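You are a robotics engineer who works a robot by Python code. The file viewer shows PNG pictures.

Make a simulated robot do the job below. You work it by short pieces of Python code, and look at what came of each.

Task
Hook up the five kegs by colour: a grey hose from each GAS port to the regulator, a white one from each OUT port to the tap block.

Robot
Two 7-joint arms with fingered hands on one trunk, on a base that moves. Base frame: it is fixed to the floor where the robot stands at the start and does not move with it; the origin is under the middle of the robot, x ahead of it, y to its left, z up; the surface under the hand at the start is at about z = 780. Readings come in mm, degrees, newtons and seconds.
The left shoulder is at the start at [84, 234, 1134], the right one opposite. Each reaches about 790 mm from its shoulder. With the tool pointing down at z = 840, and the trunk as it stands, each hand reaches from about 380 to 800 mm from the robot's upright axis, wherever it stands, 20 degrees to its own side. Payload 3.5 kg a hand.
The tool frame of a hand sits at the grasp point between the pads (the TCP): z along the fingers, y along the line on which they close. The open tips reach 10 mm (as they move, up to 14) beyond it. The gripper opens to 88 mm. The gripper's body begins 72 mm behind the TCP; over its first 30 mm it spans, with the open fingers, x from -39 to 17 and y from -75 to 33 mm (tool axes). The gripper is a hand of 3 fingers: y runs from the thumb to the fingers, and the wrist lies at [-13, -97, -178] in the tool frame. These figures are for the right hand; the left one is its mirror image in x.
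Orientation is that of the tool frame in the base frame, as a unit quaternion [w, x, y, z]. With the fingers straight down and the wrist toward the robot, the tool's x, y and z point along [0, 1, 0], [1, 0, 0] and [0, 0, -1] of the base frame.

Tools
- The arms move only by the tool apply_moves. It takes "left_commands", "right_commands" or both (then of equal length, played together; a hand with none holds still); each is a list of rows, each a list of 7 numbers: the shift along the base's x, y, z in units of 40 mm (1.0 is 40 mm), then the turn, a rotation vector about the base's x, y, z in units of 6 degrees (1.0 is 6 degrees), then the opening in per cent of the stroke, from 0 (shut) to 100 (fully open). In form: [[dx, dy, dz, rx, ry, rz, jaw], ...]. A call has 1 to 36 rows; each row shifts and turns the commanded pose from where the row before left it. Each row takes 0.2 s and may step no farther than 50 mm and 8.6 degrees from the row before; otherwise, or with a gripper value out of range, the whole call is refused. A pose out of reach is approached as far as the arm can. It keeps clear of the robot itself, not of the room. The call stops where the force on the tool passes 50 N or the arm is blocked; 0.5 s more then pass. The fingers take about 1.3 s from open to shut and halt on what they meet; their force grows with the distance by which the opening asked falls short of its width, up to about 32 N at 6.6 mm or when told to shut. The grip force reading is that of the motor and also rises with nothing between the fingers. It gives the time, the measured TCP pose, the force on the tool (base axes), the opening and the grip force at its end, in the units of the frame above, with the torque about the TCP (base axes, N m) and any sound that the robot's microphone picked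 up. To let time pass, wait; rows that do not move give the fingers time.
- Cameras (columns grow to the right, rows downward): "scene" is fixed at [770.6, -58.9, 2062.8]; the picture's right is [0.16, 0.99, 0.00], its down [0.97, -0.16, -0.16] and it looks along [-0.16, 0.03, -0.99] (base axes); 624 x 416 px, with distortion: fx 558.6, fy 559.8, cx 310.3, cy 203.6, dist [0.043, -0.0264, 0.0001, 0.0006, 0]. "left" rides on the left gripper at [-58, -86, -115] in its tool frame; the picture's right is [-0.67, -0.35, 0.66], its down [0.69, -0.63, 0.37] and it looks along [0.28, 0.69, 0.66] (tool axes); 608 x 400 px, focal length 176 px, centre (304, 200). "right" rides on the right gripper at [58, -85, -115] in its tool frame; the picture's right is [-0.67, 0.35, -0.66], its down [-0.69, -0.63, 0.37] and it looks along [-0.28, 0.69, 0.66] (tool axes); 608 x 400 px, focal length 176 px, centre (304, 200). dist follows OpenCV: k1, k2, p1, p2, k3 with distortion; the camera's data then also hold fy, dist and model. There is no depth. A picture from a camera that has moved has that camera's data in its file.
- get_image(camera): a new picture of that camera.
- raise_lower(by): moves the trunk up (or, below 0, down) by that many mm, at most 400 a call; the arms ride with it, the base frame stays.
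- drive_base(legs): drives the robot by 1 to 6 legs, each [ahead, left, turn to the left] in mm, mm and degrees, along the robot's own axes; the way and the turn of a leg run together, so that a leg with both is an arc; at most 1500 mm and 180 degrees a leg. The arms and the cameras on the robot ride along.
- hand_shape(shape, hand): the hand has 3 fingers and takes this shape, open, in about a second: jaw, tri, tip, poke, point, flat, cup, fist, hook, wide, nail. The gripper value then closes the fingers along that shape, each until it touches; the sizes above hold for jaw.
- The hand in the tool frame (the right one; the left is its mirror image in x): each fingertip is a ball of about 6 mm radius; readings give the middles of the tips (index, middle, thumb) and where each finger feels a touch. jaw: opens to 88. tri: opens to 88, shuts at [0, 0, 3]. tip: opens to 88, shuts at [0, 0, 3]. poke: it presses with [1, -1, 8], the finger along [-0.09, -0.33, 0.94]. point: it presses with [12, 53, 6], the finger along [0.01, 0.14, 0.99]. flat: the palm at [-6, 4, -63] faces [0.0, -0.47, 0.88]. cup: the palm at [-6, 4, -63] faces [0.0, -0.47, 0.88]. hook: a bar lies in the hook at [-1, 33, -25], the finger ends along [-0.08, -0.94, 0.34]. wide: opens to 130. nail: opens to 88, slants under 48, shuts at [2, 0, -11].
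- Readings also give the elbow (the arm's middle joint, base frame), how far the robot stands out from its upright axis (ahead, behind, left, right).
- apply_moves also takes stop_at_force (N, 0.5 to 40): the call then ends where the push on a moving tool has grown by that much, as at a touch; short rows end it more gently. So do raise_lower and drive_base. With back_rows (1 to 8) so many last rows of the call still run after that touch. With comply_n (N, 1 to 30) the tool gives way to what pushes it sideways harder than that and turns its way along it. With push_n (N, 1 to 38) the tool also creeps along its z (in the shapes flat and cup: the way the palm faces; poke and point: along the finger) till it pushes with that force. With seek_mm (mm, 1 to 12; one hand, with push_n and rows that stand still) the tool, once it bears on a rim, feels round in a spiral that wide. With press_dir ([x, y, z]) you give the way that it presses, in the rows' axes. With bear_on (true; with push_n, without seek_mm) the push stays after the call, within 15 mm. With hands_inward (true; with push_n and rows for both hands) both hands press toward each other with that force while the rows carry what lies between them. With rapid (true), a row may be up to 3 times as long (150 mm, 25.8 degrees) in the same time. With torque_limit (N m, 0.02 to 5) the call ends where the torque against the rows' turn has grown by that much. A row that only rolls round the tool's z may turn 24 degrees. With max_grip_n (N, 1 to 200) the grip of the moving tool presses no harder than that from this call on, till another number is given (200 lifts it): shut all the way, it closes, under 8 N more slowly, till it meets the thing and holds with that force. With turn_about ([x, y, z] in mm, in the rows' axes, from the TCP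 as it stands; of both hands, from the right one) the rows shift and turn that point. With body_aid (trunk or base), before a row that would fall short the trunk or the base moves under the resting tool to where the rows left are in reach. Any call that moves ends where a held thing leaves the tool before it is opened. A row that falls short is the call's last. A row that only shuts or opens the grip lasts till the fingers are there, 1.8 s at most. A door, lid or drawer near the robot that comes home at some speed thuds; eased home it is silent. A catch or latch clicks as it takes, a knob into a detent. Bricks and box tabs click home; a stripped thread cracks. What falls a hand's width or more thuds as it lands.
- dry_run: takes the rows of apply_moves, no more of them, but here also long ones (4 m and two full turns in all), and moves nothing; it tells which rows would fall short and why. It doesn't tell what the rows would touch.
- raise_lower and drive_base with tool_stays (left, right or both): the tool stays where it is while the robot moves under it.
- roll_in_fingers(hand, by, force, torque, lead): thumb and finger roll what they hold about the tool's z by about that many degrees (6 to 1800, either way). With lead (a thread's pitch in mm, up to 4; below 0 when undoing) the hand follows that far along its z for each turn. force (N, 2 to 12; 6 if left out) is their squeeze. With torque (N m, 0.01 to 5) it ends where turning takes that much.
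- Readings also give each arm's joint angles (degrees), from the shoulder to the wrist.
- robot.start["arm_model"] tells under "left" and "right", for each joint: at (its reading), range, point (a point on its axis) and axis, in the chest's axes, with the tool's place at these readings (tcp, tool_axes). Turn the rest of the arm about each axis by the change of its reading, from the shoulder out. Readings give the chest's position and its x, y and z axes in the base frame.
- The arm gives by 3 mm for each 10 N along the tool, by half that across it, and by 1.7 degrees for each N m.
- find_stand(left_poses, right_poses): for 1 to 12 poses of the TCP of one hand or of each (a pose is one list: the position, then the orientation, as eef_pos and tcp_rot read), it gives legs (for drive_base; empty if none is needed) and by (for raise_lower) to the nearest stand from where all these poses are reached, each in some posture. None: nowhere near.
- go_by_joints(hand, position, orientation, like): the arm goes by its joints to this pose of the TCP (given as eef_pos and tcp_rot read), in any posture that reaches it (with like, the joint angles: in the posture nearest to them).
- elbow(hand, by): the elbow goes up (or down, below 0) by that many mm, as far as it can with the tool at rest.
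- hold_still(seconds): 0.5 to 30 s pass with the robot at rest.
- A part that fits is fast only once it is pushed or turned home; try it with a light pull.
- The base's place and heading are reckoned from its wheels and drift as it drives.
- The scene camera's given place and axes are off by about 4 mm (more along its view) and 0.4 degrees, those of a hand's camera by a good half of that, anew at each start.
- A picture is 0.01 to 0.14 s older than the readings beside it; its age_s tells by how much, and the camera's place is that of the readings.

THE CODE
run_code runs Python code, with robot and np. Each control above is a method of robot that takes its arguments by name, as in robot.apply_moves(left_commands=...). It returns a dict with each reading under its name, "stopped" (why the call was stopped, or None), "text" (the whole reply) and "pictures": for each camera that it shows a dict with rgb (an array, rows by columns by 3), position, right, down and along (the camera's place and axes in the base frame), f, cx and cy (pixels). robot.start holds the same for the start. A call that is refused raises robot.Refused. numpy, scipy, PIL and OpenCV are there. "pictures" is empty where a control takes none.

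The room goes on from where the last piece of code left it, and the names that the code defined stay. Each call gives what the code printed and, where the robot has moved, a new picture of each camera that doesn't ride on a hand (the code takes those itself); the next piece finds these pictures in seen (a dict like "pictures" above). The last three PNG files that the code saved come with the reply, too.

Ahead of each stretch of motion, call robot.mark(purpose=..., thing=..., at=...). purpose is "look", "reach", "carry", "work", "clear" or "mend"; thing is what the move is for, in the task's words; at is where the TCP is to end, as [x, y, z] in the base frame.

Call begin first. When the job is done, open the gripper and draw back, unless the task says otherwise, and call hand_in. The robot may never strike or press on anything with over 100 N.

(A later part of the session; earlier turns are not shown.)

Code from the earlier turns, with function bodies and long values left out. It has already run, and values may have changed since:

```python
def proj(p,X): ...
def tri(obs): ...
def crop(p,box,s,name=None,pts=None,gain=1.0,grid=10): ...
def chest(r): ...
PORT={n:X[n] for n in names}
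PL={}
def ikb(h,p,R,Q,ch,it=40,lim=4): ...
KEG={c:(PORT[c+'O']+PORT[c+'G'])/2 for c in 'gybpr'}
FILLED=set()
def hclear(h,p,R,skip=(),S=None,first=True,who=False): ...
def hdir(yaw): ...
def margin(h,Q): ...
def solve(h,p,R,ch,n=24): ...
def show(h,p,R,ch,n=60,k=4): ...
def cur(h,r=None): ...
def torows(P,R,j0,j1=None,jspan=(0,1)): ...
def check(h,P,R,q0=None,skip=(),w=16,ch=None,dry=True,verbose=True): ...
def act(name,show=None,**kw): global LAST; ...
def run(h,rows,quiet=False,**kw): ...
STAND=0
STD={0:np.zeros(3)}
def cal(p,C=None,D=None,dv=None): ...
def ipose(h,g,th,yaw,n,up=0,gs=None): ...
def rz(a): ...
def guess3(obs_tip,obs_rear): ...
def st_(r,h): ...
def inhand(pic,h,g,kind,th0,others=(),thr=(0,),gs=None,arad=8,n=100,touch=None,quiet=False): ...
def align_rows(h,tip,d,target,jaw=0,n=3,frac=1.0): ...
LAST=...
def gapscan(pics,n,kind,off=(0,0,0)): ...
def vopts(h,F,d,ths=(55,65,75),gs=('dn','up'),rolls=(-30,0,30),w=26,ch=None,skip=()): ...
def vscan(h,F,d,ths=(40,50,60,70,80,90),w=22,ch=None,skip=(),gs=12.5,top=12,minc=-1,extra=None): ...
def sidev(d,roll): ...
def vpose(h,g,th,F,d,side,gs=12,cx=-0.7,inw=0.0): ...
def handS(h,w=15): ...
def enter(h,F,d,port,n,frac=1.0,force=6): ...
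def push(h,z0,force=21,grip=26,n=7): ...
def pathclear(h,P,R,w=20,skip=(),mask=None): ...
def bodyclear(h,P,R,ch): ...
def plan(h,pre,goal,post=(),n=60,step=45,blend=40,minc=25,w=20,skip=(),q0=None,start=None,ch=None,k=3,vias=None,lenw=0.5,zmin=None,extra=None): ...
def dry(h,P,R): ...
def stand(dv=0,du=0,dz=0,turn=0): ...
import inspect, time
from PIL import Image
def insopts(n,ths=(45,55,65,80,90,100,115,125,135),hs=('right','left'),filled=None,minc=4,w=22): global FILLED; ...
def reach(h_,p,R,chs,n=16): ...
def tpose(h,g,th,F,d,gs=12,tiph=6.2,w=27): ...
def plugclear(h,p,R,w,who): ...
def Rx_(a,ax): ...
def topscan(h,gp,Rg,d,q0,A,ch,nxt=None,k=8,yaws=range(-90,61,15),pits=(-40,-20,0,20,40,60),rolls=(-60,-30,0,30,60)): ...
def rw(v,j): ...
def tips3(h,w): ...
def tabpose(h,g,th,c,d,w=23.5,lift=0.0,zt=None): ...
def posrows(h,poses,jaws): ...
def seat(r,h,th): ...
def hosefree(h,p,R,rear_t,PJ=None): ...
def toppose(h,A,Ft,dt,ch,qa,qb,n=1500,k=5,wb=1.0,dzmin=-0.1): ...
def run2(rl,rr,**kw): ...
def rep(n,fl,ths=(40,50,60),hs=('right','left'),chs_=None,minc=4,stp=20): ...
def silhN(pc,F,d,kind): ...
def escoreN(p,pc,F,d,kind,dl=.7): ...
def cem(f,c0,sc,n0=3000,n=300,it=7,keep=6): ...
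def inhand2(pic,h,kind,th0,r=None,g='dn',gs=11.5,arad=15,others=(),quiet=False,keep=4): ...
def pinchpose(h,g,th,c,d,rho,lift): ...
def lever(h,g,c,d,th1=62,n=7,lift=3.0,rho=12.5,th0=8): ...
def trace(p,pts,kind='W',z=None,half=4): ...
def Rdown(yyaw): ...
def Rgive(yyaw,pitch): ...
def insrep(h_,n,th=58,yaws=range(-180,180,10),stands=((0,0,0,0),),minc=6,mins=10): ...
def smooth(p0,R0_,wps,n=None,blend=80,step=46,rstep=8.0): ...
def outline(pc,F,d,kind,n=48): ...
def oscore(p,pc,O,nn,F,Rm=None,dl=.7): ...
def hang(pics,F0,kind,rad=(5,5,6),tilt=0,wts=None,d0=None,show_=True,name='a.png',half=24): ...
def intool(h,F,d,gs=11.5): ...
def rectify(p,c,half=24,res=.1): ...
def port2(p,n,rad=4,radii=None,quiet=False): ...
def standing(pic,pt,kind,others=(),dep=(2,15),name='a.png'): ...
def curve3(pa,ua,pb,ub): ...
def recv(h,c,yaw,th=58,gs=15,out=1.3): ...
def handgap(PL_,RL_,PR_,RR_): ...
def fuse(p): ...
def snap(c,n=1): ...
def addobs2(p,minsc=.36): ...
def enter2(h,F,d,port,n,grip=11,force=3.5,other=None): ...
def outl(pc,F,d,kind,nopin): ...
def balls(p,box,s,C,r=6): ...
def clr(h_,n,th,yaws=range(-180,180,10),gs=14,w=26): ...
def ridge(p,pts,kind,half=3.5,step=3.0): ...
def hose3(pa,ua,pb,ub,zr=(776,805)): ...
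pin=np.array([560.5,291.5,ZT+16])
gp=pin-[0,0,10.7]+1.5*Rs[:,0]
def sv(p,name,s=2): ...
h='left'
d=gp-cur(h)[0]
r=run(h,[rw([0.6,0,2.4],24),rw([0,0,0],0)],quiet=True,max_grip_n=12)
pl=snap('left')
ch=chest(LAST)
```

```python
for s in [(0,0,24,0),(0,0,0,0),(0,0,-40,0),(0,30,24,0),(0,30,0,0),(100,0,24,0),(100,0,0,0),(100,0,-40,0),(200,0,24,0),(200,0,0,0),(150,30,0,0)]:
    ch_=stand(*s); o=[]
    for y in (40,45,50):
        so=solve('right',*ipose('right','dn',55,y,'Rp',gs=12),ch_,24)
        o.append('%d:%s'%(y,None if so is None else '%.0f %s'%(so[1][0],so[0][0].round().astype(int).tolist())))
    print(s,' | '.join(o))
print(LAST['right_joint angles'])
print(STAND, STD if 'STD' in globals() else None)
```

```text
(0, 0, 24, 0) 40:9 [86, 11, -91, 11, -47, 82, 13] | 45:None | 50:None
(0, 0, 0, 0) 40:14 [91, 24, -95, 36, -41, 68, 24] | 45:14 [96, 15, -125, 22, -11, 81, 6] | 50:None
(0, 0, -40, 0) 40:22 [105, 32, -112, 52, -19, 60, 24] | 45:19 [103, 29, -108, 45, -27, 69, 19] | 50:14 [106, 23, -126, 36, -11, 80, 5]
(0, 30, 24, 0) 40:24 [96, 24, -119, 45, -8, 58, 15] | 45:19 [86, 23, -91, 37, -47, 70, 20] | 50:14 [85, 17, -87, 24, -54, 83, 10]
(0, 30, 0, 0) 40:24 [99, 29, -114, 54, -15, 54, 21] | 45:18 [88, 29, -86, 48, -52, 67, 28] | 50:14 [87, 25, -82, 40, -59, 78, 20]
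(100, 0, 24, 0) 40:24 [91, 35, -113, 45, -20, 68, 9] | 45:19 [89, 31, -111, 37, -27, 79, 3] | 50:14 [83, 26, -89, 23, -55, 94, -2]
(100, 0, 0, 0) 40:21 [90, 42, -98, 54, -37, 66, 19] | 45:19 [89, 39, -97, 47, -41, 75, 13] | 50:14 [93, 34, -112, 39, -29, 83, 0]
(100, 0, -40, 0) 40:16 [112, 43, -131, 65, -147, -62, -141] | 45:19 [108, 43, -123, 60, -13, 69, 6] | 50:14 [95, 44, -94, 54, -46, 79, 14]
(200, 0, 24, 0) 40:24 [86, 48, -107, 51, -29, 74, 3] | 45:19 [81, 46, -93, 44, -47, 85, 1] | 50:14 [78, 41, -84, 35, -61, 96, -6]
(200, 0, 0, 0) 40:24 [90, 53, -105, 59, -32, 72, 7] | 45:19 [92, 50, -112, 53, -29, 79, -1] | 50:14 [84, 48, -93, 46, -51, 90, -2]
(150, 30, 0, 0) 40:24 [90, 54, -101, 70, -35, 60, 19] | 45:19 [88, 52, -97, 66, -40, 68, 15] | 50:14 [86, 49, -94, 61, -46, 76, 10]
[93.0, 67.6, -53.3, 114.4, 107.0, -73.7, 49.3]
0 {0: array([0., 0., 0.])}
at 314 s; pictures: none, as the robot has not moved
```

```python
t0=time.time()
F0=set(FILLED)
sts=[(0,0,-30,0),(120,0,10,0),(220,0,10,0)]
for n,add in [('Rp',[]),('pG',['Rp']),('Tp',['pG']),('pO',['Tp']),('Ry',['pO']),('yG',['Ry'])]:
    FILLED|=set(add); print(n); insrep('right',n,56,stands=sts)
FILLED.clear(); FILLED|=F0; print(FILLED,time.time()-t0)
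```

```text
Rp
(0, 0, -30, 0) 40(c7 s22) 50(c11 s10)
(120, 0, 10, 0) 40(c7 s23) 50(c11 s13)
(220, 0, 10, 0) 40(c7 s23) 50(c11 s11)
pG
(0, 0, -30, 0) -100(c18 s12) -90(c18 s19) -80(c18 s21) -70(c18 s29) -60(c16 s22) -50(c13 s28) -40(c17 s27) -30(c17 s30) -20(c17 s30) -10(c17 s29) 0(c17 s30) 10(c17 s30) 20(c17 s30) 30(c17 s30) 40(c17 s30) 50(c17 s30) 60(c17 s30) 70(c17 s30) 80(c18 s17)
(120, 0, 10, 0) -140(c17 s20) -130(c17 s22) -120(c17 s29) -110(c17 s30) -100(c18 s30) -90(c18 s30) -80(c18 s13) -70(c18 s30) -60(c16 s30) -50(c13 s30) -30(c17 s30) -20(c17 s30) -10(c17 s30) 0(c17 s30) 10(c17 s30) 20(c17 s30) 30(c17 s30) 40(c17 s29) 50(c17 s30) 60(c17 s30) 70(c17 s30) 80(c18 s30) 90(c18 s30) 100(c18 s15)
(220, 0, 10, 0) -170(c18 s17) -160(c18 s22) -150(c18 s24) -140(c17 s21) -130(c17 s25) -120(c17 s29) -110(c17 s20) -100(c18 s30) -90(c18 s30) -80(c18 s30) -70(c18 s27) -60(c16 s17) -30(c17 s19) -20(c17 s21) -10(c17 s24) 0(c17 s27) 10(c17 s30) 20(c17 s30) 30(c17 s30) 40(c17 s11) 50(c17 s30) 60(c17 s30) 70(c17 s30) 80(c18 s30) 90(c18 s30) 100(c18 s30) 110(c18 s15)
Tp
(0, 0, -30, 0) 20(c11 s30) 30(c17 s30) 40(c17 s30) 50(c17 s30) 60(c17 s30) 70(c17 s19)
(120, 0, 10, 0) -100(c8 s18) -90(c11 s16) 20(c11 s30) 30(c17 s30) 40(c17 s30) 50(c17 s28)
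(220, 0, 10, 0) -90(c11 s15) 20(c11 s22) 30(c17 s24) 40(c17 s21)
pO
(0, 0, -30, 0) -100(c11 s19) 10(c11 s30) 20(c17 s30) 30(c18 s30) 40(c17 s30) 50(c17 s30) 60(c17 s30) 70(c17 s30) 80(c18 s30) 90(c18 s30)
(120, 0, 10, 0) -110(c7 s30) -100(c11 s28) 10(c11 s30) 20(c17 s30) 30(c18 s30) 40(c17 s30) 50(c17 s30) 60(c17 s30) 70(c17 s30) 80(c18 s30) 90(c18 s30) 100(c18 s30) 110(c18 s12)
(220, 0, 10, 0) -110(c7 s30) -100(c11 s30) 10(c11 s29) 20(c17 s30) 30(c18 s30) 40(c17 s30) 50(c17 s30) 60(c17 s30) 70(c17 s30) 80(c18 s30) 90(c18 s30) 100(c18 s27) 110(c18 s15) 120(c18 s14)
Ry
(0, 0, -30, 0) 
(120, 0, 10, 0) 
(220, 0, 10, 0) 
yG
(0, 0, -30, 0) -160(c12 s16) -140(c18 s17) -130(c17 s18) -120(c17 s19) -110(c17 s20) -100(c18 s19) -90(c18 s23) -80(c18 s11) -70(c18 s25) -60(c18 s20) -50(c18 s15) -40(c17 s11) 80(c8 s30) 90(c10 s30)
(120, 0, 10, 0) -160(c12 s30) -140(c18 s12) -130(c17 s27) -120(c17 s10) -110(c17 s22) -100(c18 s17) -90(c18 s12) 80(c8 s29) 90(c10 s30)
(220, 0, 10, 0) -160(c12 s23) -150(c18 s23) -140(c18 s18) -130(c17 s13) 80(c8 s25) 90(c10 s28)
{'Tb', 'Ty', 'yO', 'bO'} 6.826929092407227
at 314 s; pictures: none, as the robot has not moved
```

```python
def clrw(h_,n,th,g='dn',gs=14,w=24,yaws=range(-180,180,5),mn=2):
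    S=handS(h_,w); o=[]
    for y in yaws:
        c=hclear(h_,*ipose(h_,g,th,y,n,gs=gs),S=S,first=False,skip=(n,),who=True)
        if c[0]>=mn: o.append('%d:%.0f%s'%(y,c[0],c[1]))
    return ' '.join(o)
F0=set(FILLED)
for add in ([],['Rp','pG','pO','Tp']):
    FILLED|=set(add)
    for h_ in ('right','left'):
        for th in (50,58,66):
            print(add,h_,th,clrw(h_,'Ry',th))
FILLED.clear(); FILLED|=F0
print('Rp with Ry filled'); FILLED.add('Ry')
for h_ in ('right','left'): print(h_,clrw(h_,'Rp',56))
FILLED.clear(); FILLED|=F0
print(KEG)
```

```text
[] right 50 -180:18reg -175:18reg -170:18reg -165:18reg -160:18reg -155:18reg -150:18reg -145:18reg -140:18reg -135:18reg -130:18reg -125:18reg -120:18reg -115:17kegp -110:10kegp -105:4kegp 130:7kegr 135:14kegr 140:18reg 145:18reg 150:18reg 155:18reg 160:18reg 165:18reg 170:18reg 175:18reg
[] right 58 -180:20reg -175:20reg -170:20reg -165:20reg -160:20reg -155:20reg -150:20reg -145:20reg -140:20reg -135:20reg -130:20reg -125:18kegp -120:13kegp -115:8kegp -110:3kegp 120:3kegr 125:16kegr 130:20reg 135:20reg 140:20reg 145:20reg 150:20reg 155:20reg 160:20reg 165:20reg 170:20reg 175:20reg
[] right 66 -180:21reg -175:21reg -170:21reg -165:21reg -160:21reg -155:21reg -150:21reg -145:21reg -140:21reg -135:18kegp -130:13kegp -125:8kegp -120:2kegp 120:8kegr 125:16kegp 130:19kegp 135:21reg 140:21reg 145:21reg 150:21reg 155:21reg 160:21reg 165:21reg 170:21reg 175:21reg
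[] left 50 -150:10kegr -145:18reg -140:18reg -135:16kegp -130:14kegp -125:11kegp -120:9kegp -115:7kegp -110:6kegp -105:4kegp -100:4kegp -95:3kegp 85:4kegp 90:11kegp 95:17kegp 100:18reg 105:16plugTy 110:10plugTy 115:8plugTy 120:10plugTy 125:9kegr 130:2kegr
[] left 58 -150:2kegr -145:11kegr -140:16kegp -135:14kegp -130:11kegp -125:9kegp -120:7kegp -115:6kegp -110:5kegp -105:4kegp -100:4kegp -95:3kegp 90:3kegp 95:8kegp 100:13kegp 105:19kegp 110:20reg 115:19plugTy 120:20reg 125:20reg 130:18kegr 135:7kegr
[] left 66 -145:2kegr -140:10kegr -135:11kegp -130:9kegp -125:7kegp -120:6kegp -115:5kegp -110:4kegp -105:4kegp -100:3kegp 100:3kegp 105:8kegp 110:14kegp 115:18kegp 120:21reg 125:21reg 130:21reg 135:12kegr
['Rp', 'pG', 'pO', 'Tp'] right 50 -180:2plugRp -175:5plugRp -170:8plugRp -165:11plugRp -160:14plugRp -155:17plugRp -150:18reg -145:18reg -140:18reg -135:18reg -130:18reg -125:18reg -120:18reg -115:17kegp -110:10kegp -105:4kegp
['Rp', 'pG', 'pO', 'Tp'] right 58 -175:2plugRp -170:5plugRp -165:8plugRp -160:11plugRp -155:14plugRp -150:17plugRp -145:20reg -140:20reg -135:20reg -130:20reg -125:18kegp -120:13kegp -115:8kegp -110:3kegp
['Rp', 'pG', 'pO', 'Tp'] right 66 -170:2plugRp -165:5plugRp -160:8plugRp -155:10plugRp -150:14plugRp -145:16plugRp -140:19plugRp -135:18kegp -130:13kegp -125:8kegp -120:2kegp
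['Rp', 'pG', 'pO', 'Tp'] left 50 -150:10kegr -145:18reg -140:18reg -135:16kegp -130:14kegp -125:11kegp -120:9kegp -115:7kegp -110:6kegp -105:4kegp -100:4kegp -95:3kegp
['Rp', 'pG', 'pO', 'Tp'] left 58 -150:2kegr -145:11kegr -140:16kegp -135:14kegp -130:11kegp -125:9kegp -120:7kegp -115:6kegp -110:5kegp -105:4kegp -100:4kegp -95:3kegp
['Rp', 'pG', 'pO', 'Tp'] left 66 -145:2kegr -140:10kegr -135:11kegp -130:9kegp -125:7kegp -120:6kegp -115:5kegp -110:4kegp -105:4kegp -100:3kegp 100:2plugRp
Rp with Ry filled
right 35:3kegp 40:7kegp 45:10kegp 50:12kegr 55:4kegr 160:2kegr
left -125:4plugRy -120:7plugRy -115:10kegp -110:6kegp -105:3kegp 60:5kegp 65:10kegp 70:16kegp 75:13kegr 80:10kegr 85:7kegr 90:4kegr 95:2kegr 130:2kegr
{'g': array([ 448.4, -183.5,  973.9]), 'y': array([377.9,  -2. , 973.9]), 'b': array([419.4, 150. , 973.9]), 'p': array([556.7,  62.5, 973.9]), 'r': array([743.1, -67.9, 973.9])}
at 314 s; pictures: none, as the robot has not moved
```

```python
t0=time.time()
for h_,ys in (('left',(-145,-135,-125,-115)),('right',(-150,-135,-125,-115))):
  for s in [(0,30,0,0),(0,30,-60,0),(150,30,0,0),(150,30,-60,0),(300,30,0,0),(300,30,-60,0),(150,30,0,-15),(300,30,0,-20),(-100,30,-30,0),(0,30,-30,-20)]:
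    ch_=stand(*s); o=[]
    for th in (52,62):
      for y in ys:
        so=solve(h_,*ipose(h_,'dn',th,y,'Ry',gs=14),ch_,24)
        if so is not None and so[1][0]>3: o.append('%d/%d:%.0f'%(th,y,so[1][0]))
    print(h_,s,' '.join(o))
print(time.time()-t0)
```

```text
left (0, 30, 0, 0) 
left (0, 30, -60, 0) 
left (150, 30, 0, 0) 
left (150, 30, -60, 0) 
left (300, 30, 0, 0) 
left (300, 30, -60, 0) 
left (150, 30, 0, -15) 
left (300, 30, 0, -20) 
left (-100, 30, -30, 0) 
left (0, 30, -30, -20) 
right (0, 30, 0, 0) 
right (0, 30, -60, 0) 
right (150, 30, 0, 0) 52/-125:8 52/-115:12 62/-135:14 62/-125:14 62/-115:13
right (150, 30, -60, 0) 52/-135:8 52/-125:14 52/-115:11 62/-150:5 62/-135:11 62/-125:14 62/-115:13
right (300, 30, 0, 0) 52/-150:19 52/-135:14 52/-125:19 52/-115:16 62/-150:20 62/-135:15 62/-125:17 62/-115:14
right (300, 30, -60, 0) 52/-150:18 52/-135:19 52/-125:18 52/-115:14 62/-150:8 62/-135:16 62/-125:17 62/-115:14
right (150, 30, 0, -15) 
right (300, 30, 0, -20) 52/-115:13 62/-135:10 62/-125:11 62/-115:13
right (-100, 30, -30, 0) 
right (0, 30, -30, -20) 
2.968529462814331
at 314 s; pictures: none, as the robot has not moved
```

```python
ch2=stand(0,0,-32,0); print(ch2[0])
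h='left'; p0,R0_=cur(h)
q0=np.array(LAST['left_joint angles'],float); print(q0)
Q,e,PJ=ikb(h,p0,R0_,q0[None],ch2); print(Q.round(),e,margin(h,Q)); q1=Q[0]
for psi,pit in ((-45,30),(-45,40),(-35,35),(-50,35)):
    wps=[(np.array([548,262,850.]),Rgive(-45,0)),(np.array([528,212,925.]),Rgive(-45,4)),(np.array([520,188,1010.]),Rgive(-45,10)),(np.array([530,188,1150.]),Rgive(psi,pit*.7)),(np.array([570,195,1270.]),Rgive(psi,pit)),(np.array([665,150,1310.]),Rgive(psi,pit)),(np.array([660,10,1310.]),Rgive(psi,pit))]
    P,R=smooth(p0,R0_,wps); print(psi,pit); Q,_=check(h,P,R,q0=q1,ch=ch2,dry=False); print(Q[::5].round().astype(int).tolist())
print('right'); pr,Rr=cur('right'); Q,e,PJ=ikb('right',pr,Rr,np.array(LAST['right_joint angles'],float)[None],ch2); print(Q.round(),e,margin('right',Q))
```

```text
[  37.8    0.  1088.9]
[ 61.2  67.  -73.8  82.2 111.6 -36.1 -19.6]
[[ 68.  76. -73.  93. 111. -39. -12.]] [0.] [50.8]
-45 30
rows 25 hand clear (12.8, 'table', [-2.0, -21.0, -16.0]) at 0 | sim err 0 margin 27 arm clear 102@24 minJ6 39 end [126.  43. -63.  52. 122. -65.  16.] elbow [ 353.  283. 1258.]
[[68, 77, -73, 93, 110, -39, -11], [77, 82, -74, 106, 106, -44, 6], [95, 90, -64, 115, 117, -52, 20], [111, 77, -57, 84, 132, -66, 14], [124, 48, -62, 54, 124, -67, 13]]
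-45 40
rows 25 hand clear (12.8, 'table', [-2.0, -21.0, -16.0]) at 0 | sim err 0 margin 27 arm clear 115@24 minJ6 39 end [121.  50. -64.  65. 113. -48.  18.] elbow [ 352.  321. 1241.]
[[68, 77, -73, 93, 110, -39, -11], [77, 82, -74, 106, 106, -44, 6], [93, 91, -63, 117, 115, -48, 19], [105, 82, -54, 92, 128, -51, 9], [119, 54, -61, 66, 116, -50, 14]]
-35 35
rows 25 hand clear (12.8, 'table', [-2.0, -21.0, -16.0]) at 0 | sim err 0 margin 26 arm clear 109@24 minJ6 39 end [125.  48. -65.  65. 102. -58.  37.] elbow [ 349.  305. 1255.]
[[68, 77, -73, 93, 110, -39, -11], [77, 82, -74, 106, 106, -44, 6], [95, 91, -65, 118, 109, -50, 29], [111, 81, -57, 95, 114, -57, 30], [123, 52, -63, 67, 104, -59, 33]]
-50 35
rows 25 hand clear (12.8, 'table', [-2.0, -21.0, -16.0]) at 0 | sim err 0 margin 27 arm clear 107@24 minJ6 39 end [123.  46. -62.  55. 126. -59.   7.] elbow [ 356.  298. 1246.]
[[68, 77, -73, 93, 110, -39, -11], [77, 82, -74, 106, 106, -44, 6], [93, 90, -63, 115, 119, -50, 15], [107, 78, -54, 84, 137, -61, 3], [121, 49, -60, 56, 128, -61, 5]]
right
[[104.  69. -51. 112. 116. -81.  52.]] [0.] [31.9]
at 314 s; pictures: none, as the robot has not moved
```

```python
robot.mark(purpose='carry',thing='grey hose for the purple keg',at=[660,10,1310])
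r=act('raise_lower',by=-55,tool_stays='both'); st_(r,'left'); st_(r,'right'); print(r['chest position'])
h='left'; p0,R0_=cur(h); psi,pit=-45,35
wps=[(np.array([548,262,850.]),Rgive(-45,0)),(np.array([528,212,925.]),Rgive(-45,4)),(np.array([520,188,1010.]),Rgive(-45,10))]
P,R=smooth(p0,R0_,wps,n=15); check(h,P,R)
r=run(h,torows(P,R,0),quiet=True); st_(r,h); print(r['left_fingertips'])
pl=snap('left'); ps=snap('scene'); sv(pl,'a.png'); crop(ps,(340,80,620,300),4,'b.png')
```

```text
t 315.9 None pos [559.0, 290.9, 789.3] F [-0.8, 0.4, 0.1] w 0.0 gf 11.8 touch None 
t 315.9 None pos [494.4, -84.5, 1140.1] F [0.5, 0.3, -0.3] w 87.1 gf 0.0 touch None 
[36.6, 1.2, 1090.4]
rows 15 hand clear (14.8, 'table', [-2.0, -21.0, -16.0]) at 0 | sim err 0 margin 27 arm clear 122@6 minJ6 39 end [ 91.  87. -67. 117. 109. -50.  23.] elbow [ 240.  493. 1163.]
  dry: every row is in reach
t 319.4 None pos [521.6, 186.8, 1009.0] F [0.3, 0.1, -0.9] w 0.0 gf 12.1 touch None 
[[-3.7, 3.8, -9.9], [7.4, -1.7, -49.3], [-1.8, -10.2, -11.2]]
at 320 s; pictures: scene, a.png, b.png
```

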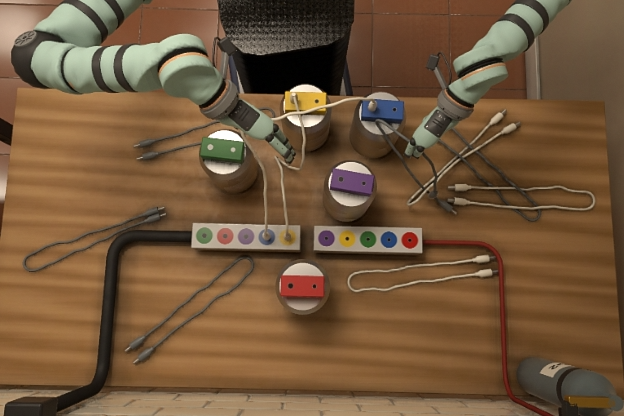

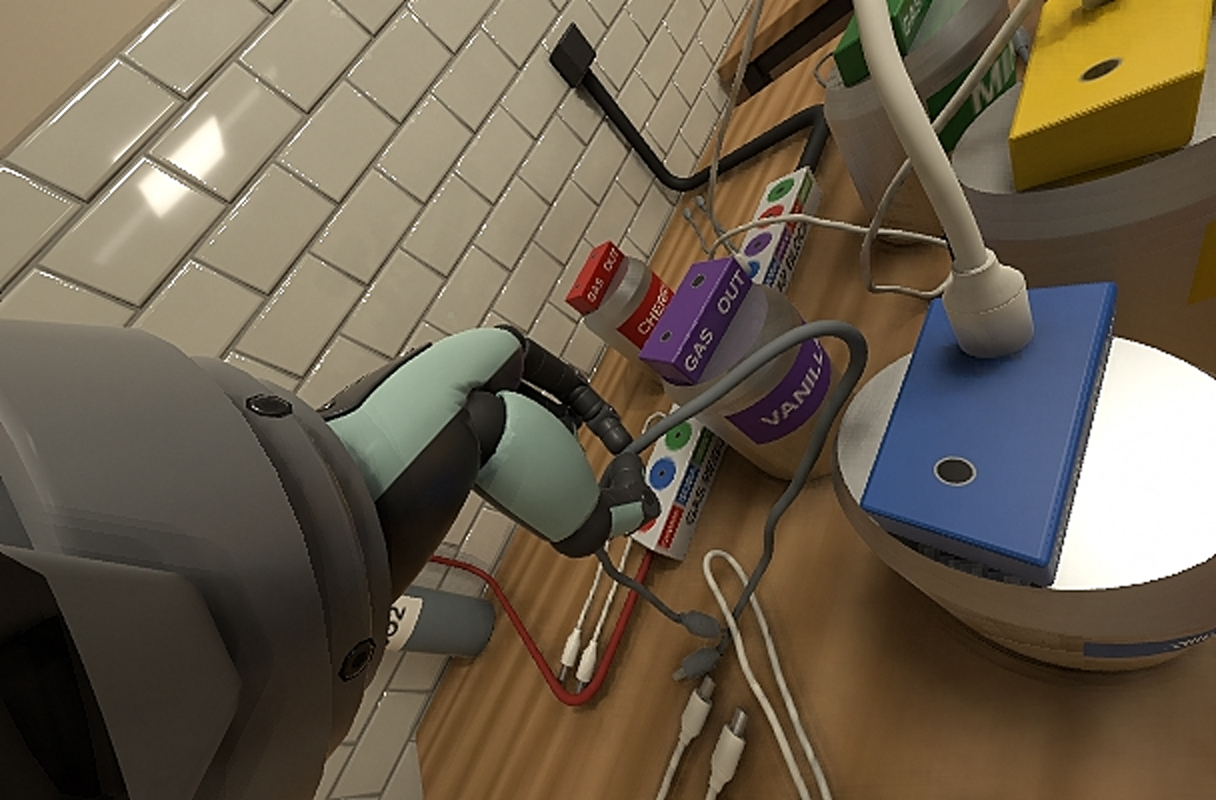

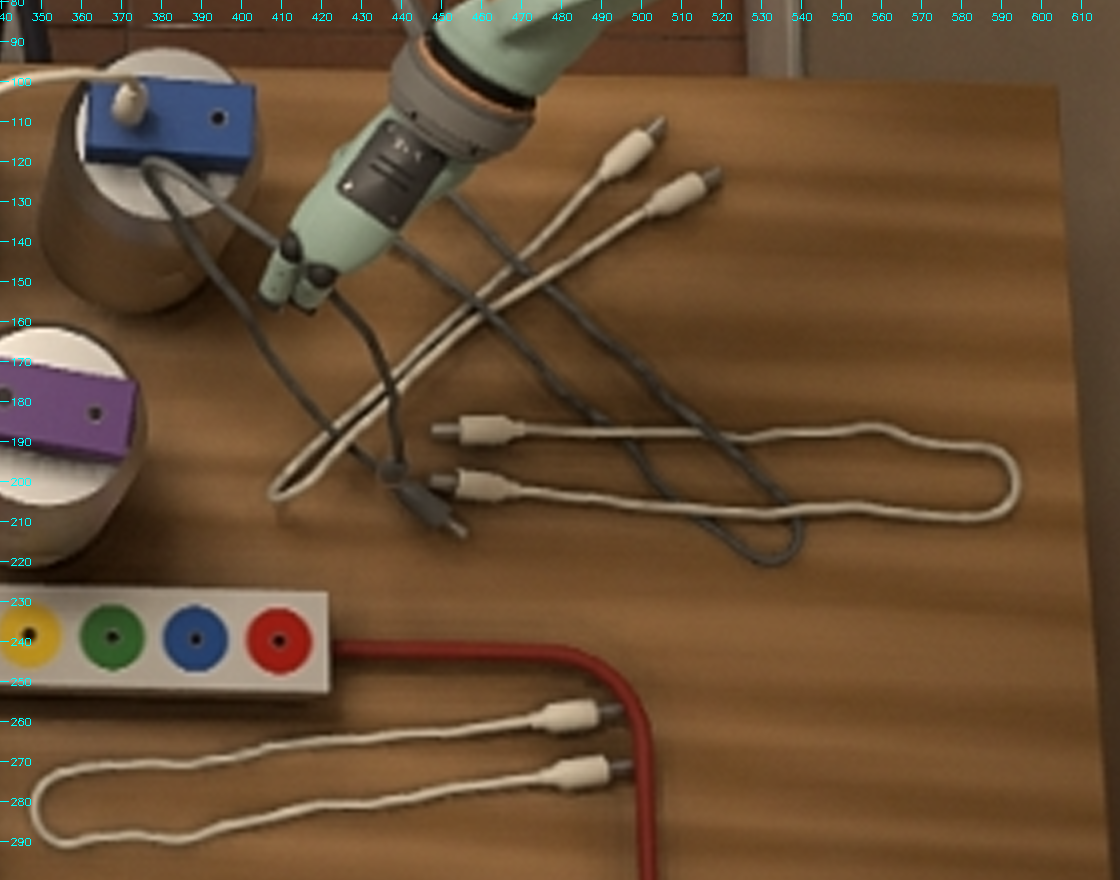

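```python
h='left'; p0,R0_=cur(h)
wps=[(np.array([530,192,1130.]),Rgive(-45,20)),(np.array([590,225,1260.]),Rgive(-45,32))]
P,R=smooth(p0,R0_,wps,n=18); check(h,P,R)
r=run(h,torows(P,R,0),quiet=True); st_(r,h); print(r['left_fingertips'])
pl=snap('left'); ps=snap('scene'); pr=snap('right'); sv(pl,'a.png'); crop(ps,(340,80,620,300),4,'b.png'); sv(pr,'c.png')
```

```text
rows 18 hand clear (64.2, 'kegb', [-2.0, -21.0, -16.0]) at 0 | sim err 0 margin 27 arm clear 163@17 minJ6 52 end [104.  82. -51.  84. 135. -64.   6.] elbow [ 263.  468. 1198.]
  dry: every row is in reach
t 328.0 None pos [590.3, 227.6, 1260.8] F [0.0, 0.1, -0.1] w 0.0 gf 11.8 touch None 
[[-3.7, 3.8, -9.9], [7.4, -1.7, -49.3], [-1.8, -10.2, -11.2]]
at 329 s; pictures: scene, a.png, b.png, c.png
```

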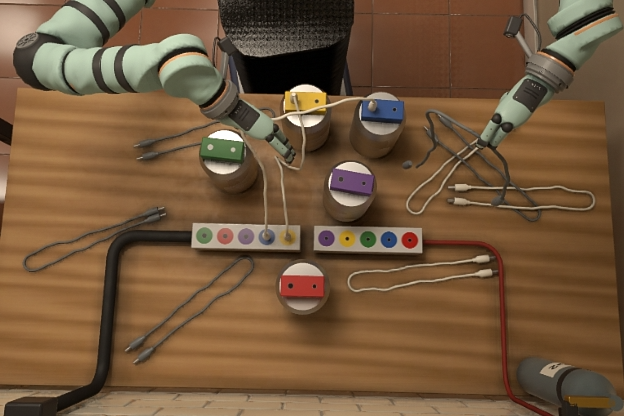

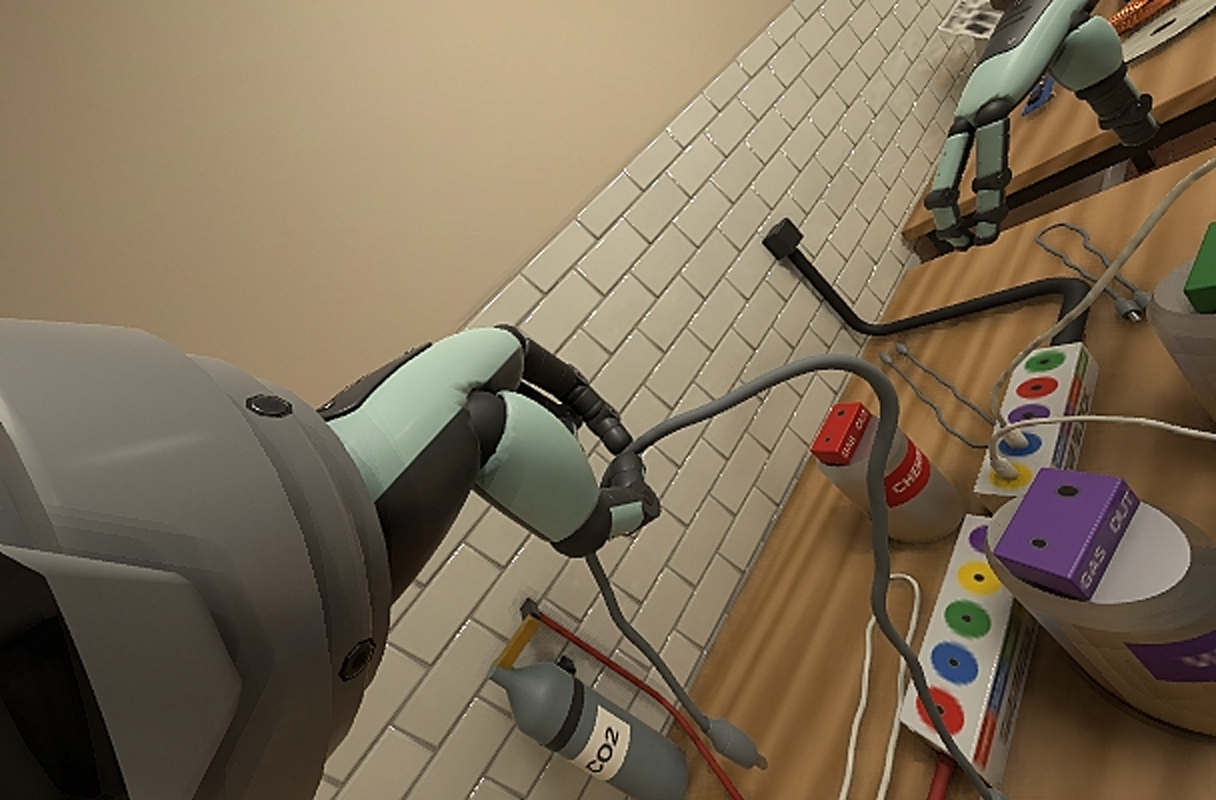

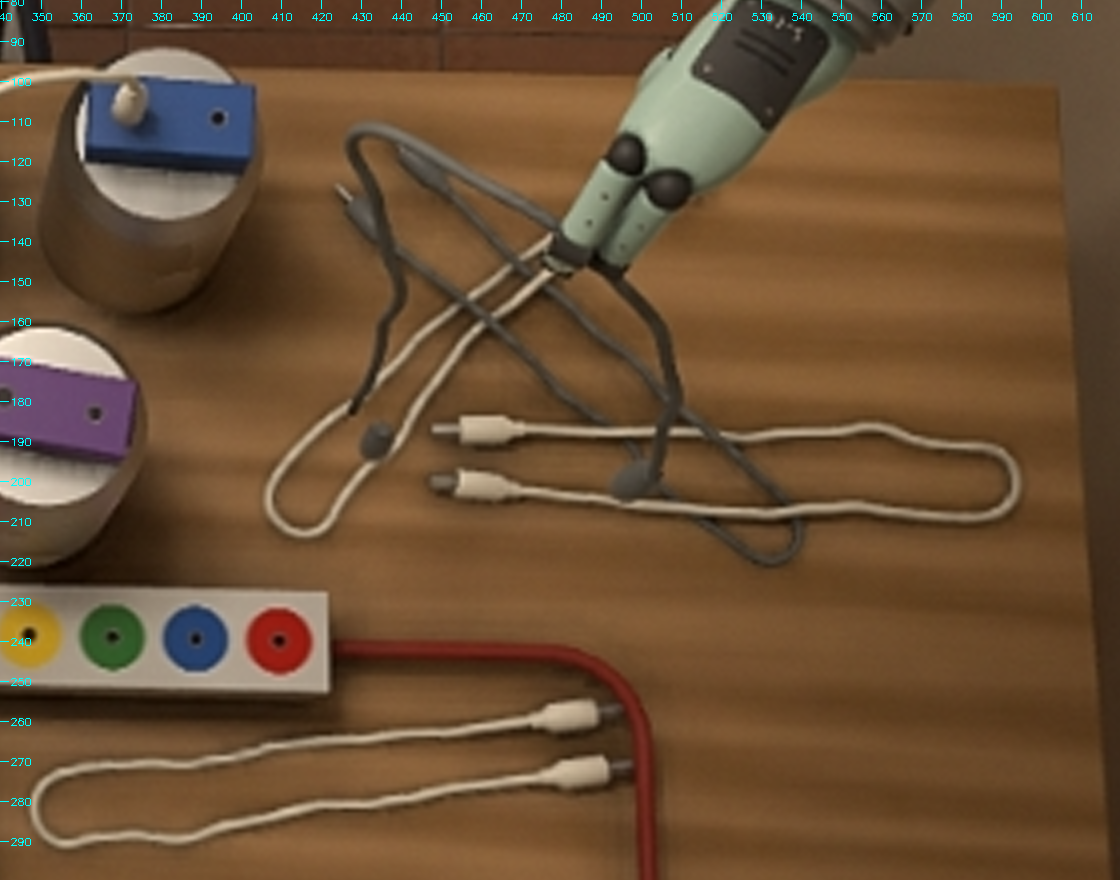

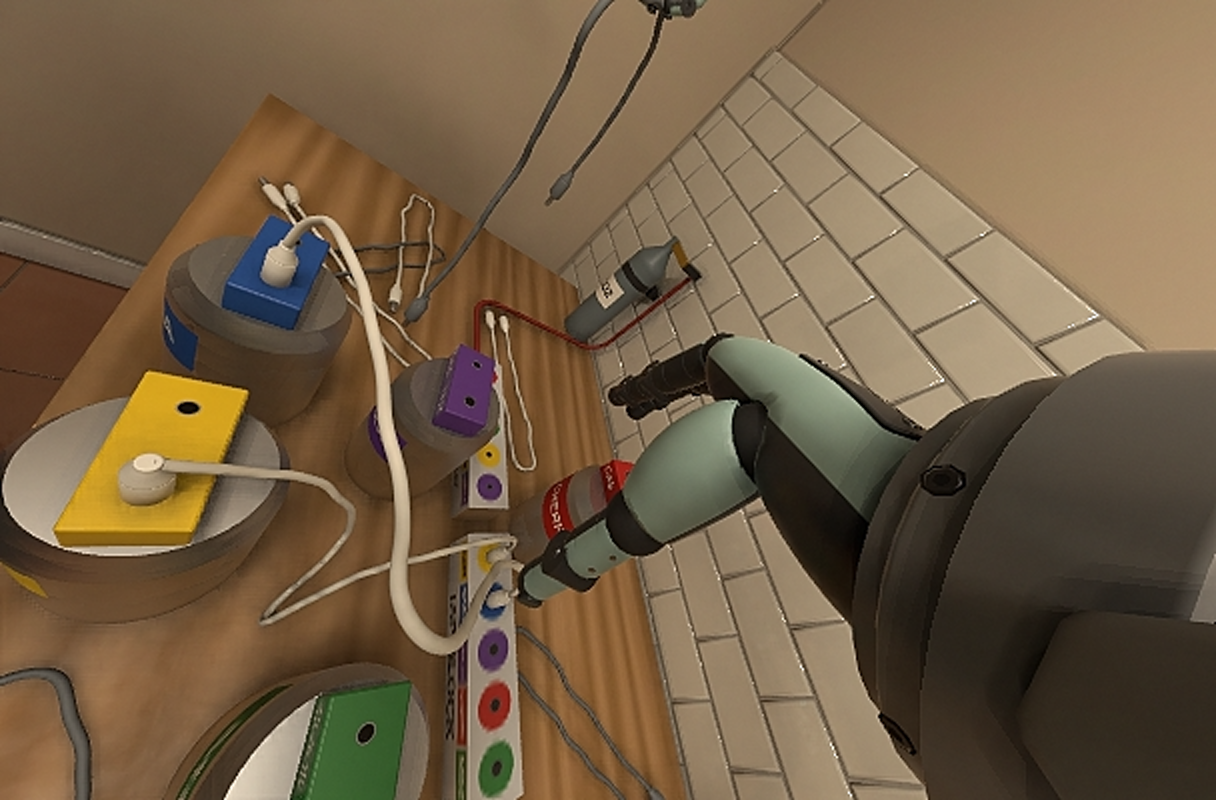

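```python
act('hold_still',seconds=8)
ims=[];PS=[];PR=[]
for i in range(4):
    ps=snap('scene'); pr=snap('right'); PS.append(ps); PR.append(pr); print(ps.get('t'),pr.get('t'))
a=np.hstack([crop(p,(400,150,460,210),5) for p in PS]); b=np.hstack([crop(p,(180,120,240,180),5,gain=1.3) for p in PR])
Image.fromarray(np.vstack([a,b])).save('a.png'); print(ps.keys())
```

```text
None None
None None
None None
None None
dict_keys(['position', 'right', 'down', 'along', 'f', 'cx', 'cy', 'fy', 'dist', 'model', 'age_s', 'rgb', 'name', 'stand'])
at 344 s; pictures: scene, a.png
```

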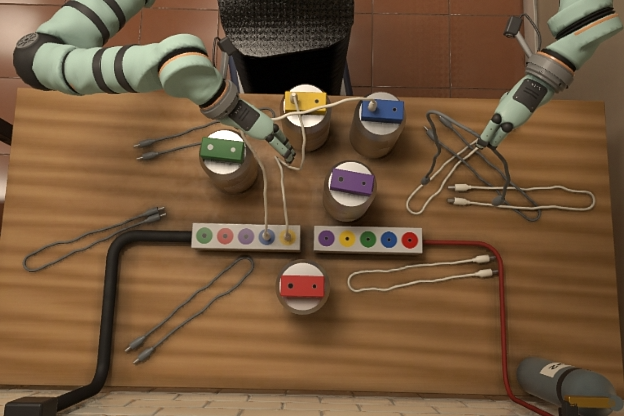

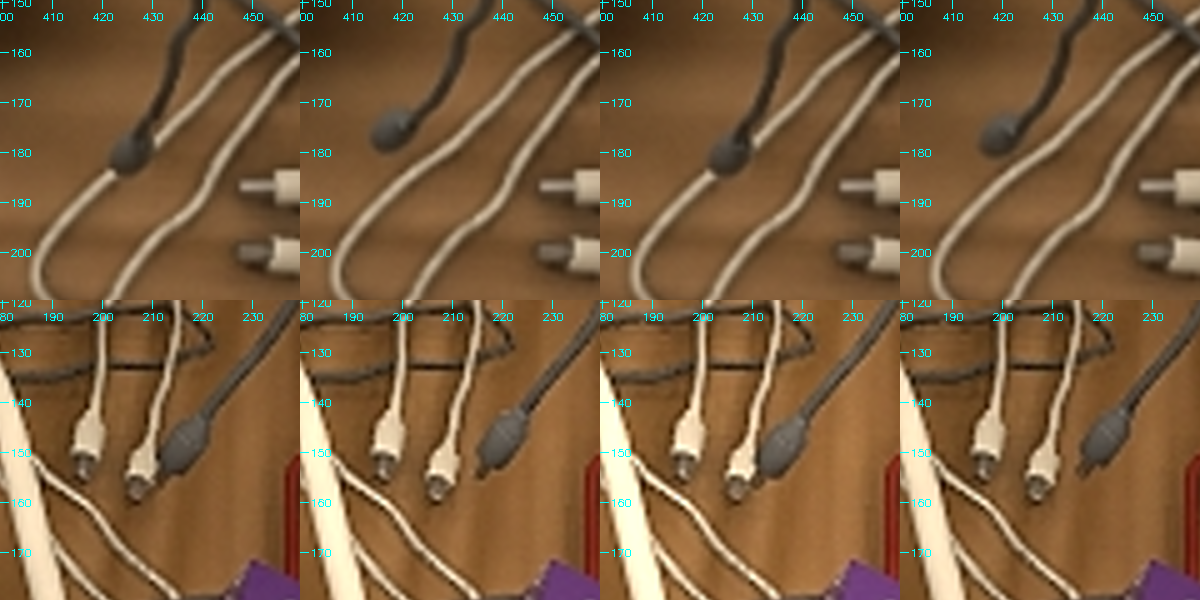

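```python
X,res=tri([(cal(PS[0]),(421.5,178)),(cal(PR[0]),(218.5,147.5))]); print(X.round(1),res, (X-cur('left')[0]).round(1))
pl=snap('left'); ps=snap('scene'); pr=snap('right')
a=crop(ps,(470,170,530,230),7); b=crop(pr,(250,65,310,125),7,gain=1.3); c=crop(pl,(340,340,400,400),7,gain=1.3)
Image.fromarray(np.hstack([a,b,c])).save('a.png')
print(PL)
```

```text
[564.4 211.8 926.9] [array([ 0.4, -0.5]), array([0.4, 0.5])] [ -26.2  -15.8 -333.6]
{'W1a': {'front': array([ 363.3, -262.8,  792.9]), 'd': array([0.5, 0.9, 0.1])}, 'W1b': {'front': array([ 322.5, -246.7,  788.3]), 'd': array([0., 1., 0.])}, 'G1a': {'front': array([ 354.7, -390.2,  788.4]), 'd': array([ 0.1, -1. ,  0. ])}, 'G1b': {'front': array([ 385.7, -387.1,  788.4]), 'd': array([ 0.1, -1. ,  0. ])}, 'W2a': {'front': array([ 429.4, -302. ,  788.5]), 'd': array([0.1, 1. , 0. ])}, 'W2b': {'front': array([ 456.2, -307.6,  788. ]), 'd': array([0.1, 1. , 0. ])}, 'G2a': {'front': array([ 514.2, -370.2,  788.4]), 'd': array([-0.2,  1. ,  0. ])}, 'G2b': {'front': array([ 529.7, -367.7,  788.4]), 'd': array([-0.2,  1. ,  0. ])}, 'G3a': {'front': array([ 805.8, -468.5,  788. ]), 'd': array([ 0.5, -0.9,  0. ])}, 'G3b': {'front': array([ 833.2, -453. ,  788. ]), 'd': array([ 0.5, -0.9,  0. ])}, 'W3a': {'front': array([746.7, 355.1, 788. ]), 'd': array([0., 1., 0.])}, 'W3b': {'front': array([778.7, 354.4, 788. ]), 'd': array([0., 1., 0.])}, 'G4a': {'front': array([406.8, 313.6, 788. ]), 'd': array([-0.8, -0.5,  0. ])}, 'G4b': {'front': array([426.7, 281.4, 788. ]), 'd': array([-0.8, -0.6,  0. ])}, 'W4a': {'front': array([407.4, 446.2, 788. ]), 'd': array([-0.7,  0.8,  0. ])}, 'W4b': {'front': array([452.1, 482.9, 788. ]), 'd': array([-0.3,  0.9,  0. ])}, 'G5a': {'front': array([712. , 461.8, 788. ]), 'd': array([0.7, 0.8,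 0. ])}, 'G5b': {'front': array([688.9, 466.3, 788. ]), 'd': array([0.3, 0.9, 0. ])}, 'W5a': {'front': array([577.6, 312.5, 788. ]), 'd': array([-0.1, -1. ,  0. ])}, 'W5b': {'front': array([660.5, 303.5, 788. ]), 'd': array([ 0.1, -1. ,  0. ])}}
at 346 s; pictures: a.png
```

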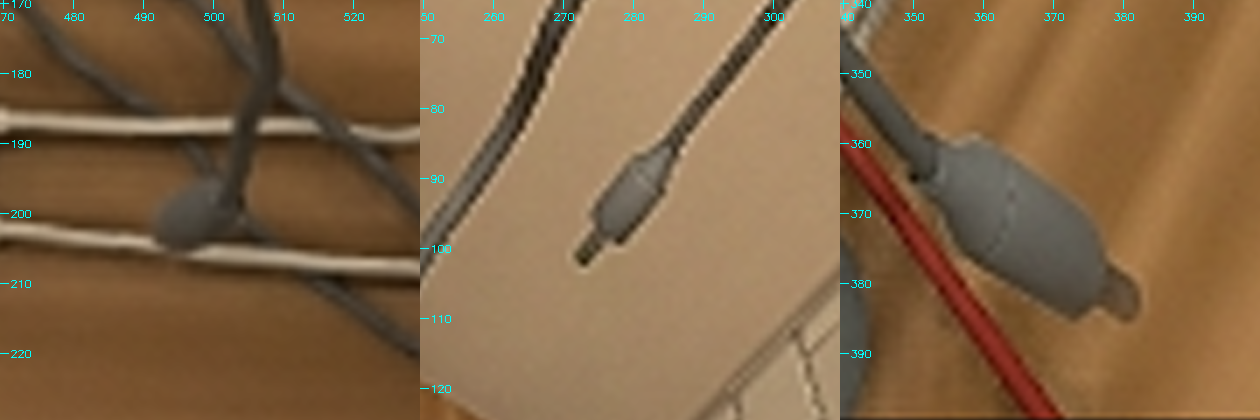

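```python
Xs,res=tri([(cal(ps),(496.5,200.5)),(cal(pr),(279.5,93)),(cal(pl),(367,372.5))]); print(Xs.round(1),res,(Xs-cur('left')[0]).round(1))
h='right'; S=handS(h,30); ch=chest(LAST); print(ch[0], LAST['right_joint angles'])
for dz in (40,55,70,100):
  for off in ((0,0),(8,-8),(10,10)):
    F=PORT['Rp']+[off[0],off[1],dz]
    o=[]
    for yaw in (40,45,50):
        p,R=recv(h,F,yaw,th=56); c=hclear(h,p,R,S=S,first=False,who=True)
        pp=p-30*hdir(yaw)+[0,0,45]; c2=hclear(h,pp,R,S=S,first=False,who=True)
        so=solve(h,p,R,ch,20)
        o.append('%d: %.0f%s/%.0f%s s%s'%(yaw,c[0],c[1],c2[0],c2[1],None if so is None else round(so[1][0])))
    print(dz,off,' | '.join(o))
```

```text
[ 654.6  295.  1086.9] [array([ 0.3, -0.5]), array([0. , 0.4]), array([-0.3, -0.5])] [  64.    67.4 -173.6]
[  40.1    0.4 1082.8] [105.0, 69.9, -50.2, 112.4, 117.5, -82.3, 52.6]
40 (0, 0) 40: 8kegp/12kegp s30 | 45: 10kegp/16kegp s30 | 50: 11kegp/20kegp s26
40 (8, -8) 40: 20kegp/22kegp s30 | 45: 21kegp/26kegp s29 | 50: 21kegr/29kegp s25
40 (10, 10) 40: 8kegp/8kegp s29 | 45: 11kegp/12kegp s25 | 50: 13kegp/17kegp s22
55 (0, 0) 40: 8kegp/18kegp s30 | 45: 10kegp/23kegp s30 | 50: 11kegp/26kegp s30
55 (8, -8) 40: 20kegp/28kegp s30 | 45: 21kegp/32kegp s30 | 50: 21kegr/36kegp s27
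55 (10, 10) 40: 8kegp/15kegp s30 | 45: 11kegp/19kegp s30 | 50: 13kegp/24kegp s27
70 (0, 0) 40: 8kegp/24kegp s30 | 45: 10kegp/28kegp s30 | 50: 11kegp/32kegp s30
70 (8, -8) 40: 20kegp/35kegp s30 | 45: 21kegp/39kegp s30 | 50: 21kegr/43kegp s30
70 (10, 10) 40: 10kegp/24kegp s30 | 45: 11kegp/27kegp s30 | 50: 13kegp/30kegp s28
100 (0, 0) 40: 17kegp/37kegp s30 | 45: 18kegp/39kegp s30 | 50: 20kegp/43kegp s30
100 (8, -8) 40: 28kegp/45kegp s30 | 45: 28kegp/48kegp s30 | 50: 28kegr/52kegp s30
100 (10, 10) 40: 19kegp/40kegp s30 | 45: 20kegp/42kegp s30 | 50: 21kegp/44kegp s29
at 346 s; pictures: none, as the robot has not moved
```

```python
ch=chest(LAST); print(PORT['pG'],PORT['pO'],PORT['Rp'])
for H in (0,20,40,60):
    print('pG H',H); show('right',*recv('right',PORT['pG']+[0,0,50],H,th=58),ch,k=4)
print('Rp'); show('right',*recv('right',PORT['Rp'],47,th=56),ch,k=4)
for psi,pit in ((-45,35),(-55,45),(-65,45)):
    print('giver ph1',psi,pit); show('left',PORT['pG']+[26,16,50+345],Rgive(psi,pit),ch,k=3)
for psi,pit in ((-70,15),(-80,15),(-90,15),(-80,30),(-90,30)):
    print('giver ph2',psi,pit); S_=PORT['Rp']+[8,-8,110]; show('left',S_+93*hdir(psi-90)+[0,0,185],Rgive(psi,pit),ch,k=2);  show('left',np.array([625,40,1045.]),Rgive(psi,pit),ch,k=2)
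```

```text
[564.5  84.1 973.9] [548.9  40.9 973.9] [645.5  -0.  830.3]
pG H 0
   [ 97.  32. -51.  91.  93. -80.   1.] score 30 elbow [ 400. -269. 1096.]
   [ 105.   37.  -63.   92. -121.   69.  143.] score 29 elbow [ 395. -281. 1138.]
   [  92.   26.  -42.   91. -143.   90.  128.] score 20 elbow [ 400. -253. 1062.]
   [ 150.   32. -128.   92.  -27.   15.  120.] score 19 elbow [ 307. -209. 1320.]
pG H 20
   [ 135.   40. -111.   85.  -32.   34.   90.] score 30 elbow [ 349. -259. 1268.]
   [  97.   33.  -50.   84. -111.   76.  108.] score 30 elbow [ 399. -277. 1096.]
   [105.  39. -64.  85. 118. -64. -35.] score 30 elbow [ 394. -289. 1139.]
   [122.  42. -90.  85. 137. -44. -50.] score 27 elbow [ 373. -285. 1215.]
pG H 40
   [111.  38. -74.  72. -68.  69.  72.] score 30 elbow [ 392. -275. 1162.]
   [ 134.   36. -116.   72.  -14.   56.   48.] score 30 elbow [ 357. -240. 1258.]
   [125.  38. -99.  72. -36.  58.  60.] score 30 elbow [ 373. -262. 1224.]
   [101.  33. -56.  72. 137. -81. -59.] score 27 elbow [ 399. -268. 1115.]
pG H 60
   [120.  30. -93.  53. -45.  88.  32.] score 30 elbow [ 387. -226. 1192.]
   [118.  30. -88.  53. -51.  89.  34.] score 30 elbow [ 390. -228. 1182.]
   [  97.   16.  -28.   52.  139. -120.  -62.] score 25 elbow [ 399. -198. 1076.]
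   [ 132.   26. -122.   53. -144.  -87. -111.] score 20 elbow [ 368. -197. 1234.]
Rp
   [ 102.   28. -107.   41.  -30.   75.   17.] score 17 elbow [ 402. -243. 1087.]
   [ 97.  28. -91.  41. -49.  77.  23.] score 14 elbow [ 401. -253. 1067.]
   [ 106.   26. -119.   41. -155.  -74. -126.] score 9 elbow [ 402. -233. 1099.]
   [  92.   28.  -76.   41.  160.  -81. -108.] score 4 elbow [ 398. -256. 1047.]
giver ph1 -45 35
   [117.  54. -34.  68. 114. -85.  29.] score 30 elbow [ 345.  351. 1227.]
   [142.  66. -85.  69. 142. -58.  11.] score 22 elbow [ 277.  376. 1298.]
   [ 112.   42.  -12.   68. -141.  102.  150.] score 22 elbow [ 373.  311. 1199.]
giver ph1 -55 45
   [116.  62. -45.  71. 130. -62.   8.] score 30 elbow [ 327.  387. 1222.]
   [140.  70. -90.  72. -41.  45. 141.] score 30 elbow [ 274.  395. 1286.]
   [137.  69. -85.  72. -45.  46. 143.] score 29 elbow [ 279.  396. 1280.]
giver ph1 -65 45
   [122.  62. -57.  61. -60.  65. 133.] score 30 elbow [ 323.  378. 1240.]
   [134.  65. -83.  61. -35.  59. 124.] score 30 elbow [ 297.  380. 1275.]
   [110.  50. -22.  60. 130. -83.   4.] score 30 elbow [ 362.  345. 1194.]
giver ph2 -70 15
   [101.  39. -44.  80. 118. -81.  17.] score 30 elbow [ 392.  303. 1129.]
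   [ 133.   50. -100.   81.  -46.   45.  141.] score 30 elbow [ 339.  310. 1266.]
   [116.  54. -93.  75. -49.  50. 124.] score 30 elbow [ 360.  349. 1196.]
   [ 83.  32. -21.  73. 110. -97.   4.] score 30 elbow [ 388.  304. 1032.]
giver ph2 -80 15
   [  95.   33.  -29.   75. -117.   98.  131.] score 30 elbow [ 398.  283. 1095.]
   [ 134.   50. -105.   76.  -30.   54.  116.] score 30 elbow [ 337.  308. 1270.]
   [ 99.  46. -60.  65. -79.  76. 115.] score 30 elbow [ 383.  336. 1122.]
   [ 88.  36. -31.  65. 126. -94. -10.] score 30 elbow [ 391.  310. 1064.]
giver ph2 -90 15
   [107.  44. -56.  69. -80.  85. 117.] score 30 elbow [ 384.  315. 1159.]
   [ 137.   47. -114.   70.  -19.   67.   94.] score 30 elbow [ 337.  295. 1276.]
   [  92.   33.  -32.   53. -109.  103.   96.] score 30 elbow [ 397.  288. 1078.]
   [115.  45. -95.  54. -41.  77.  88.] score 30 elbow [ 380.  306. 1185.]
giver ph2 -80 30
   [ 93.  45. -42.  84. 130. -65.  -7.] score 30 elbow [ 381.  344. 1098.]
   [ 91.  44. -39.  84. -89.  68. 137.] score 30 elbow [ 383.  340. 1090.]
   [ 92.  51. -58.  71. -61.  62. 109.] score 30 elbow [ 371.  367. 1097.]
   [ 115.   55. -101.   71.  -13.   52.   86.] score 30 elbow [ 361.  355. 1187.]
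giver ph2 -90 30
   [109.  53. -71.  76. -45.  62. 108.] score 30 elbow [ 366.  355. 1172.]
   [ 94.  45. -44.  76. -76.  75. 118.] score 30 elbow [ 383.  340. 1105.]
   [ 115.   48. -104.   58.  -13.   71.   73.] score 30 elbow [ 375.  325. 1181.]
   [ 99.  47. -70.  58. -48.  75.  89.] score 30 elbow [ 382.  340. 1121.]
at 346 s; pictures: none, as the robot has not moved
```

```python
ps=snap('scene'); pr=snap('right'); pl=snap('left')
a=crop(ps,(405,100,525,210),5); b=crop(pr,(200,0,350,165),4,gain=1.2)
H_=max(a.shape[0],b.shape[0]); Image.fromarray(np.hstack([np.pad(a,((0,H_-a.shape[0]),(0,0),(0,0))),np.pad(b,((0,H_-b.shape[0]),(0,0),(0,0)))])).save('a.png')
```

```text
at 346 s; pictures: a.png
```

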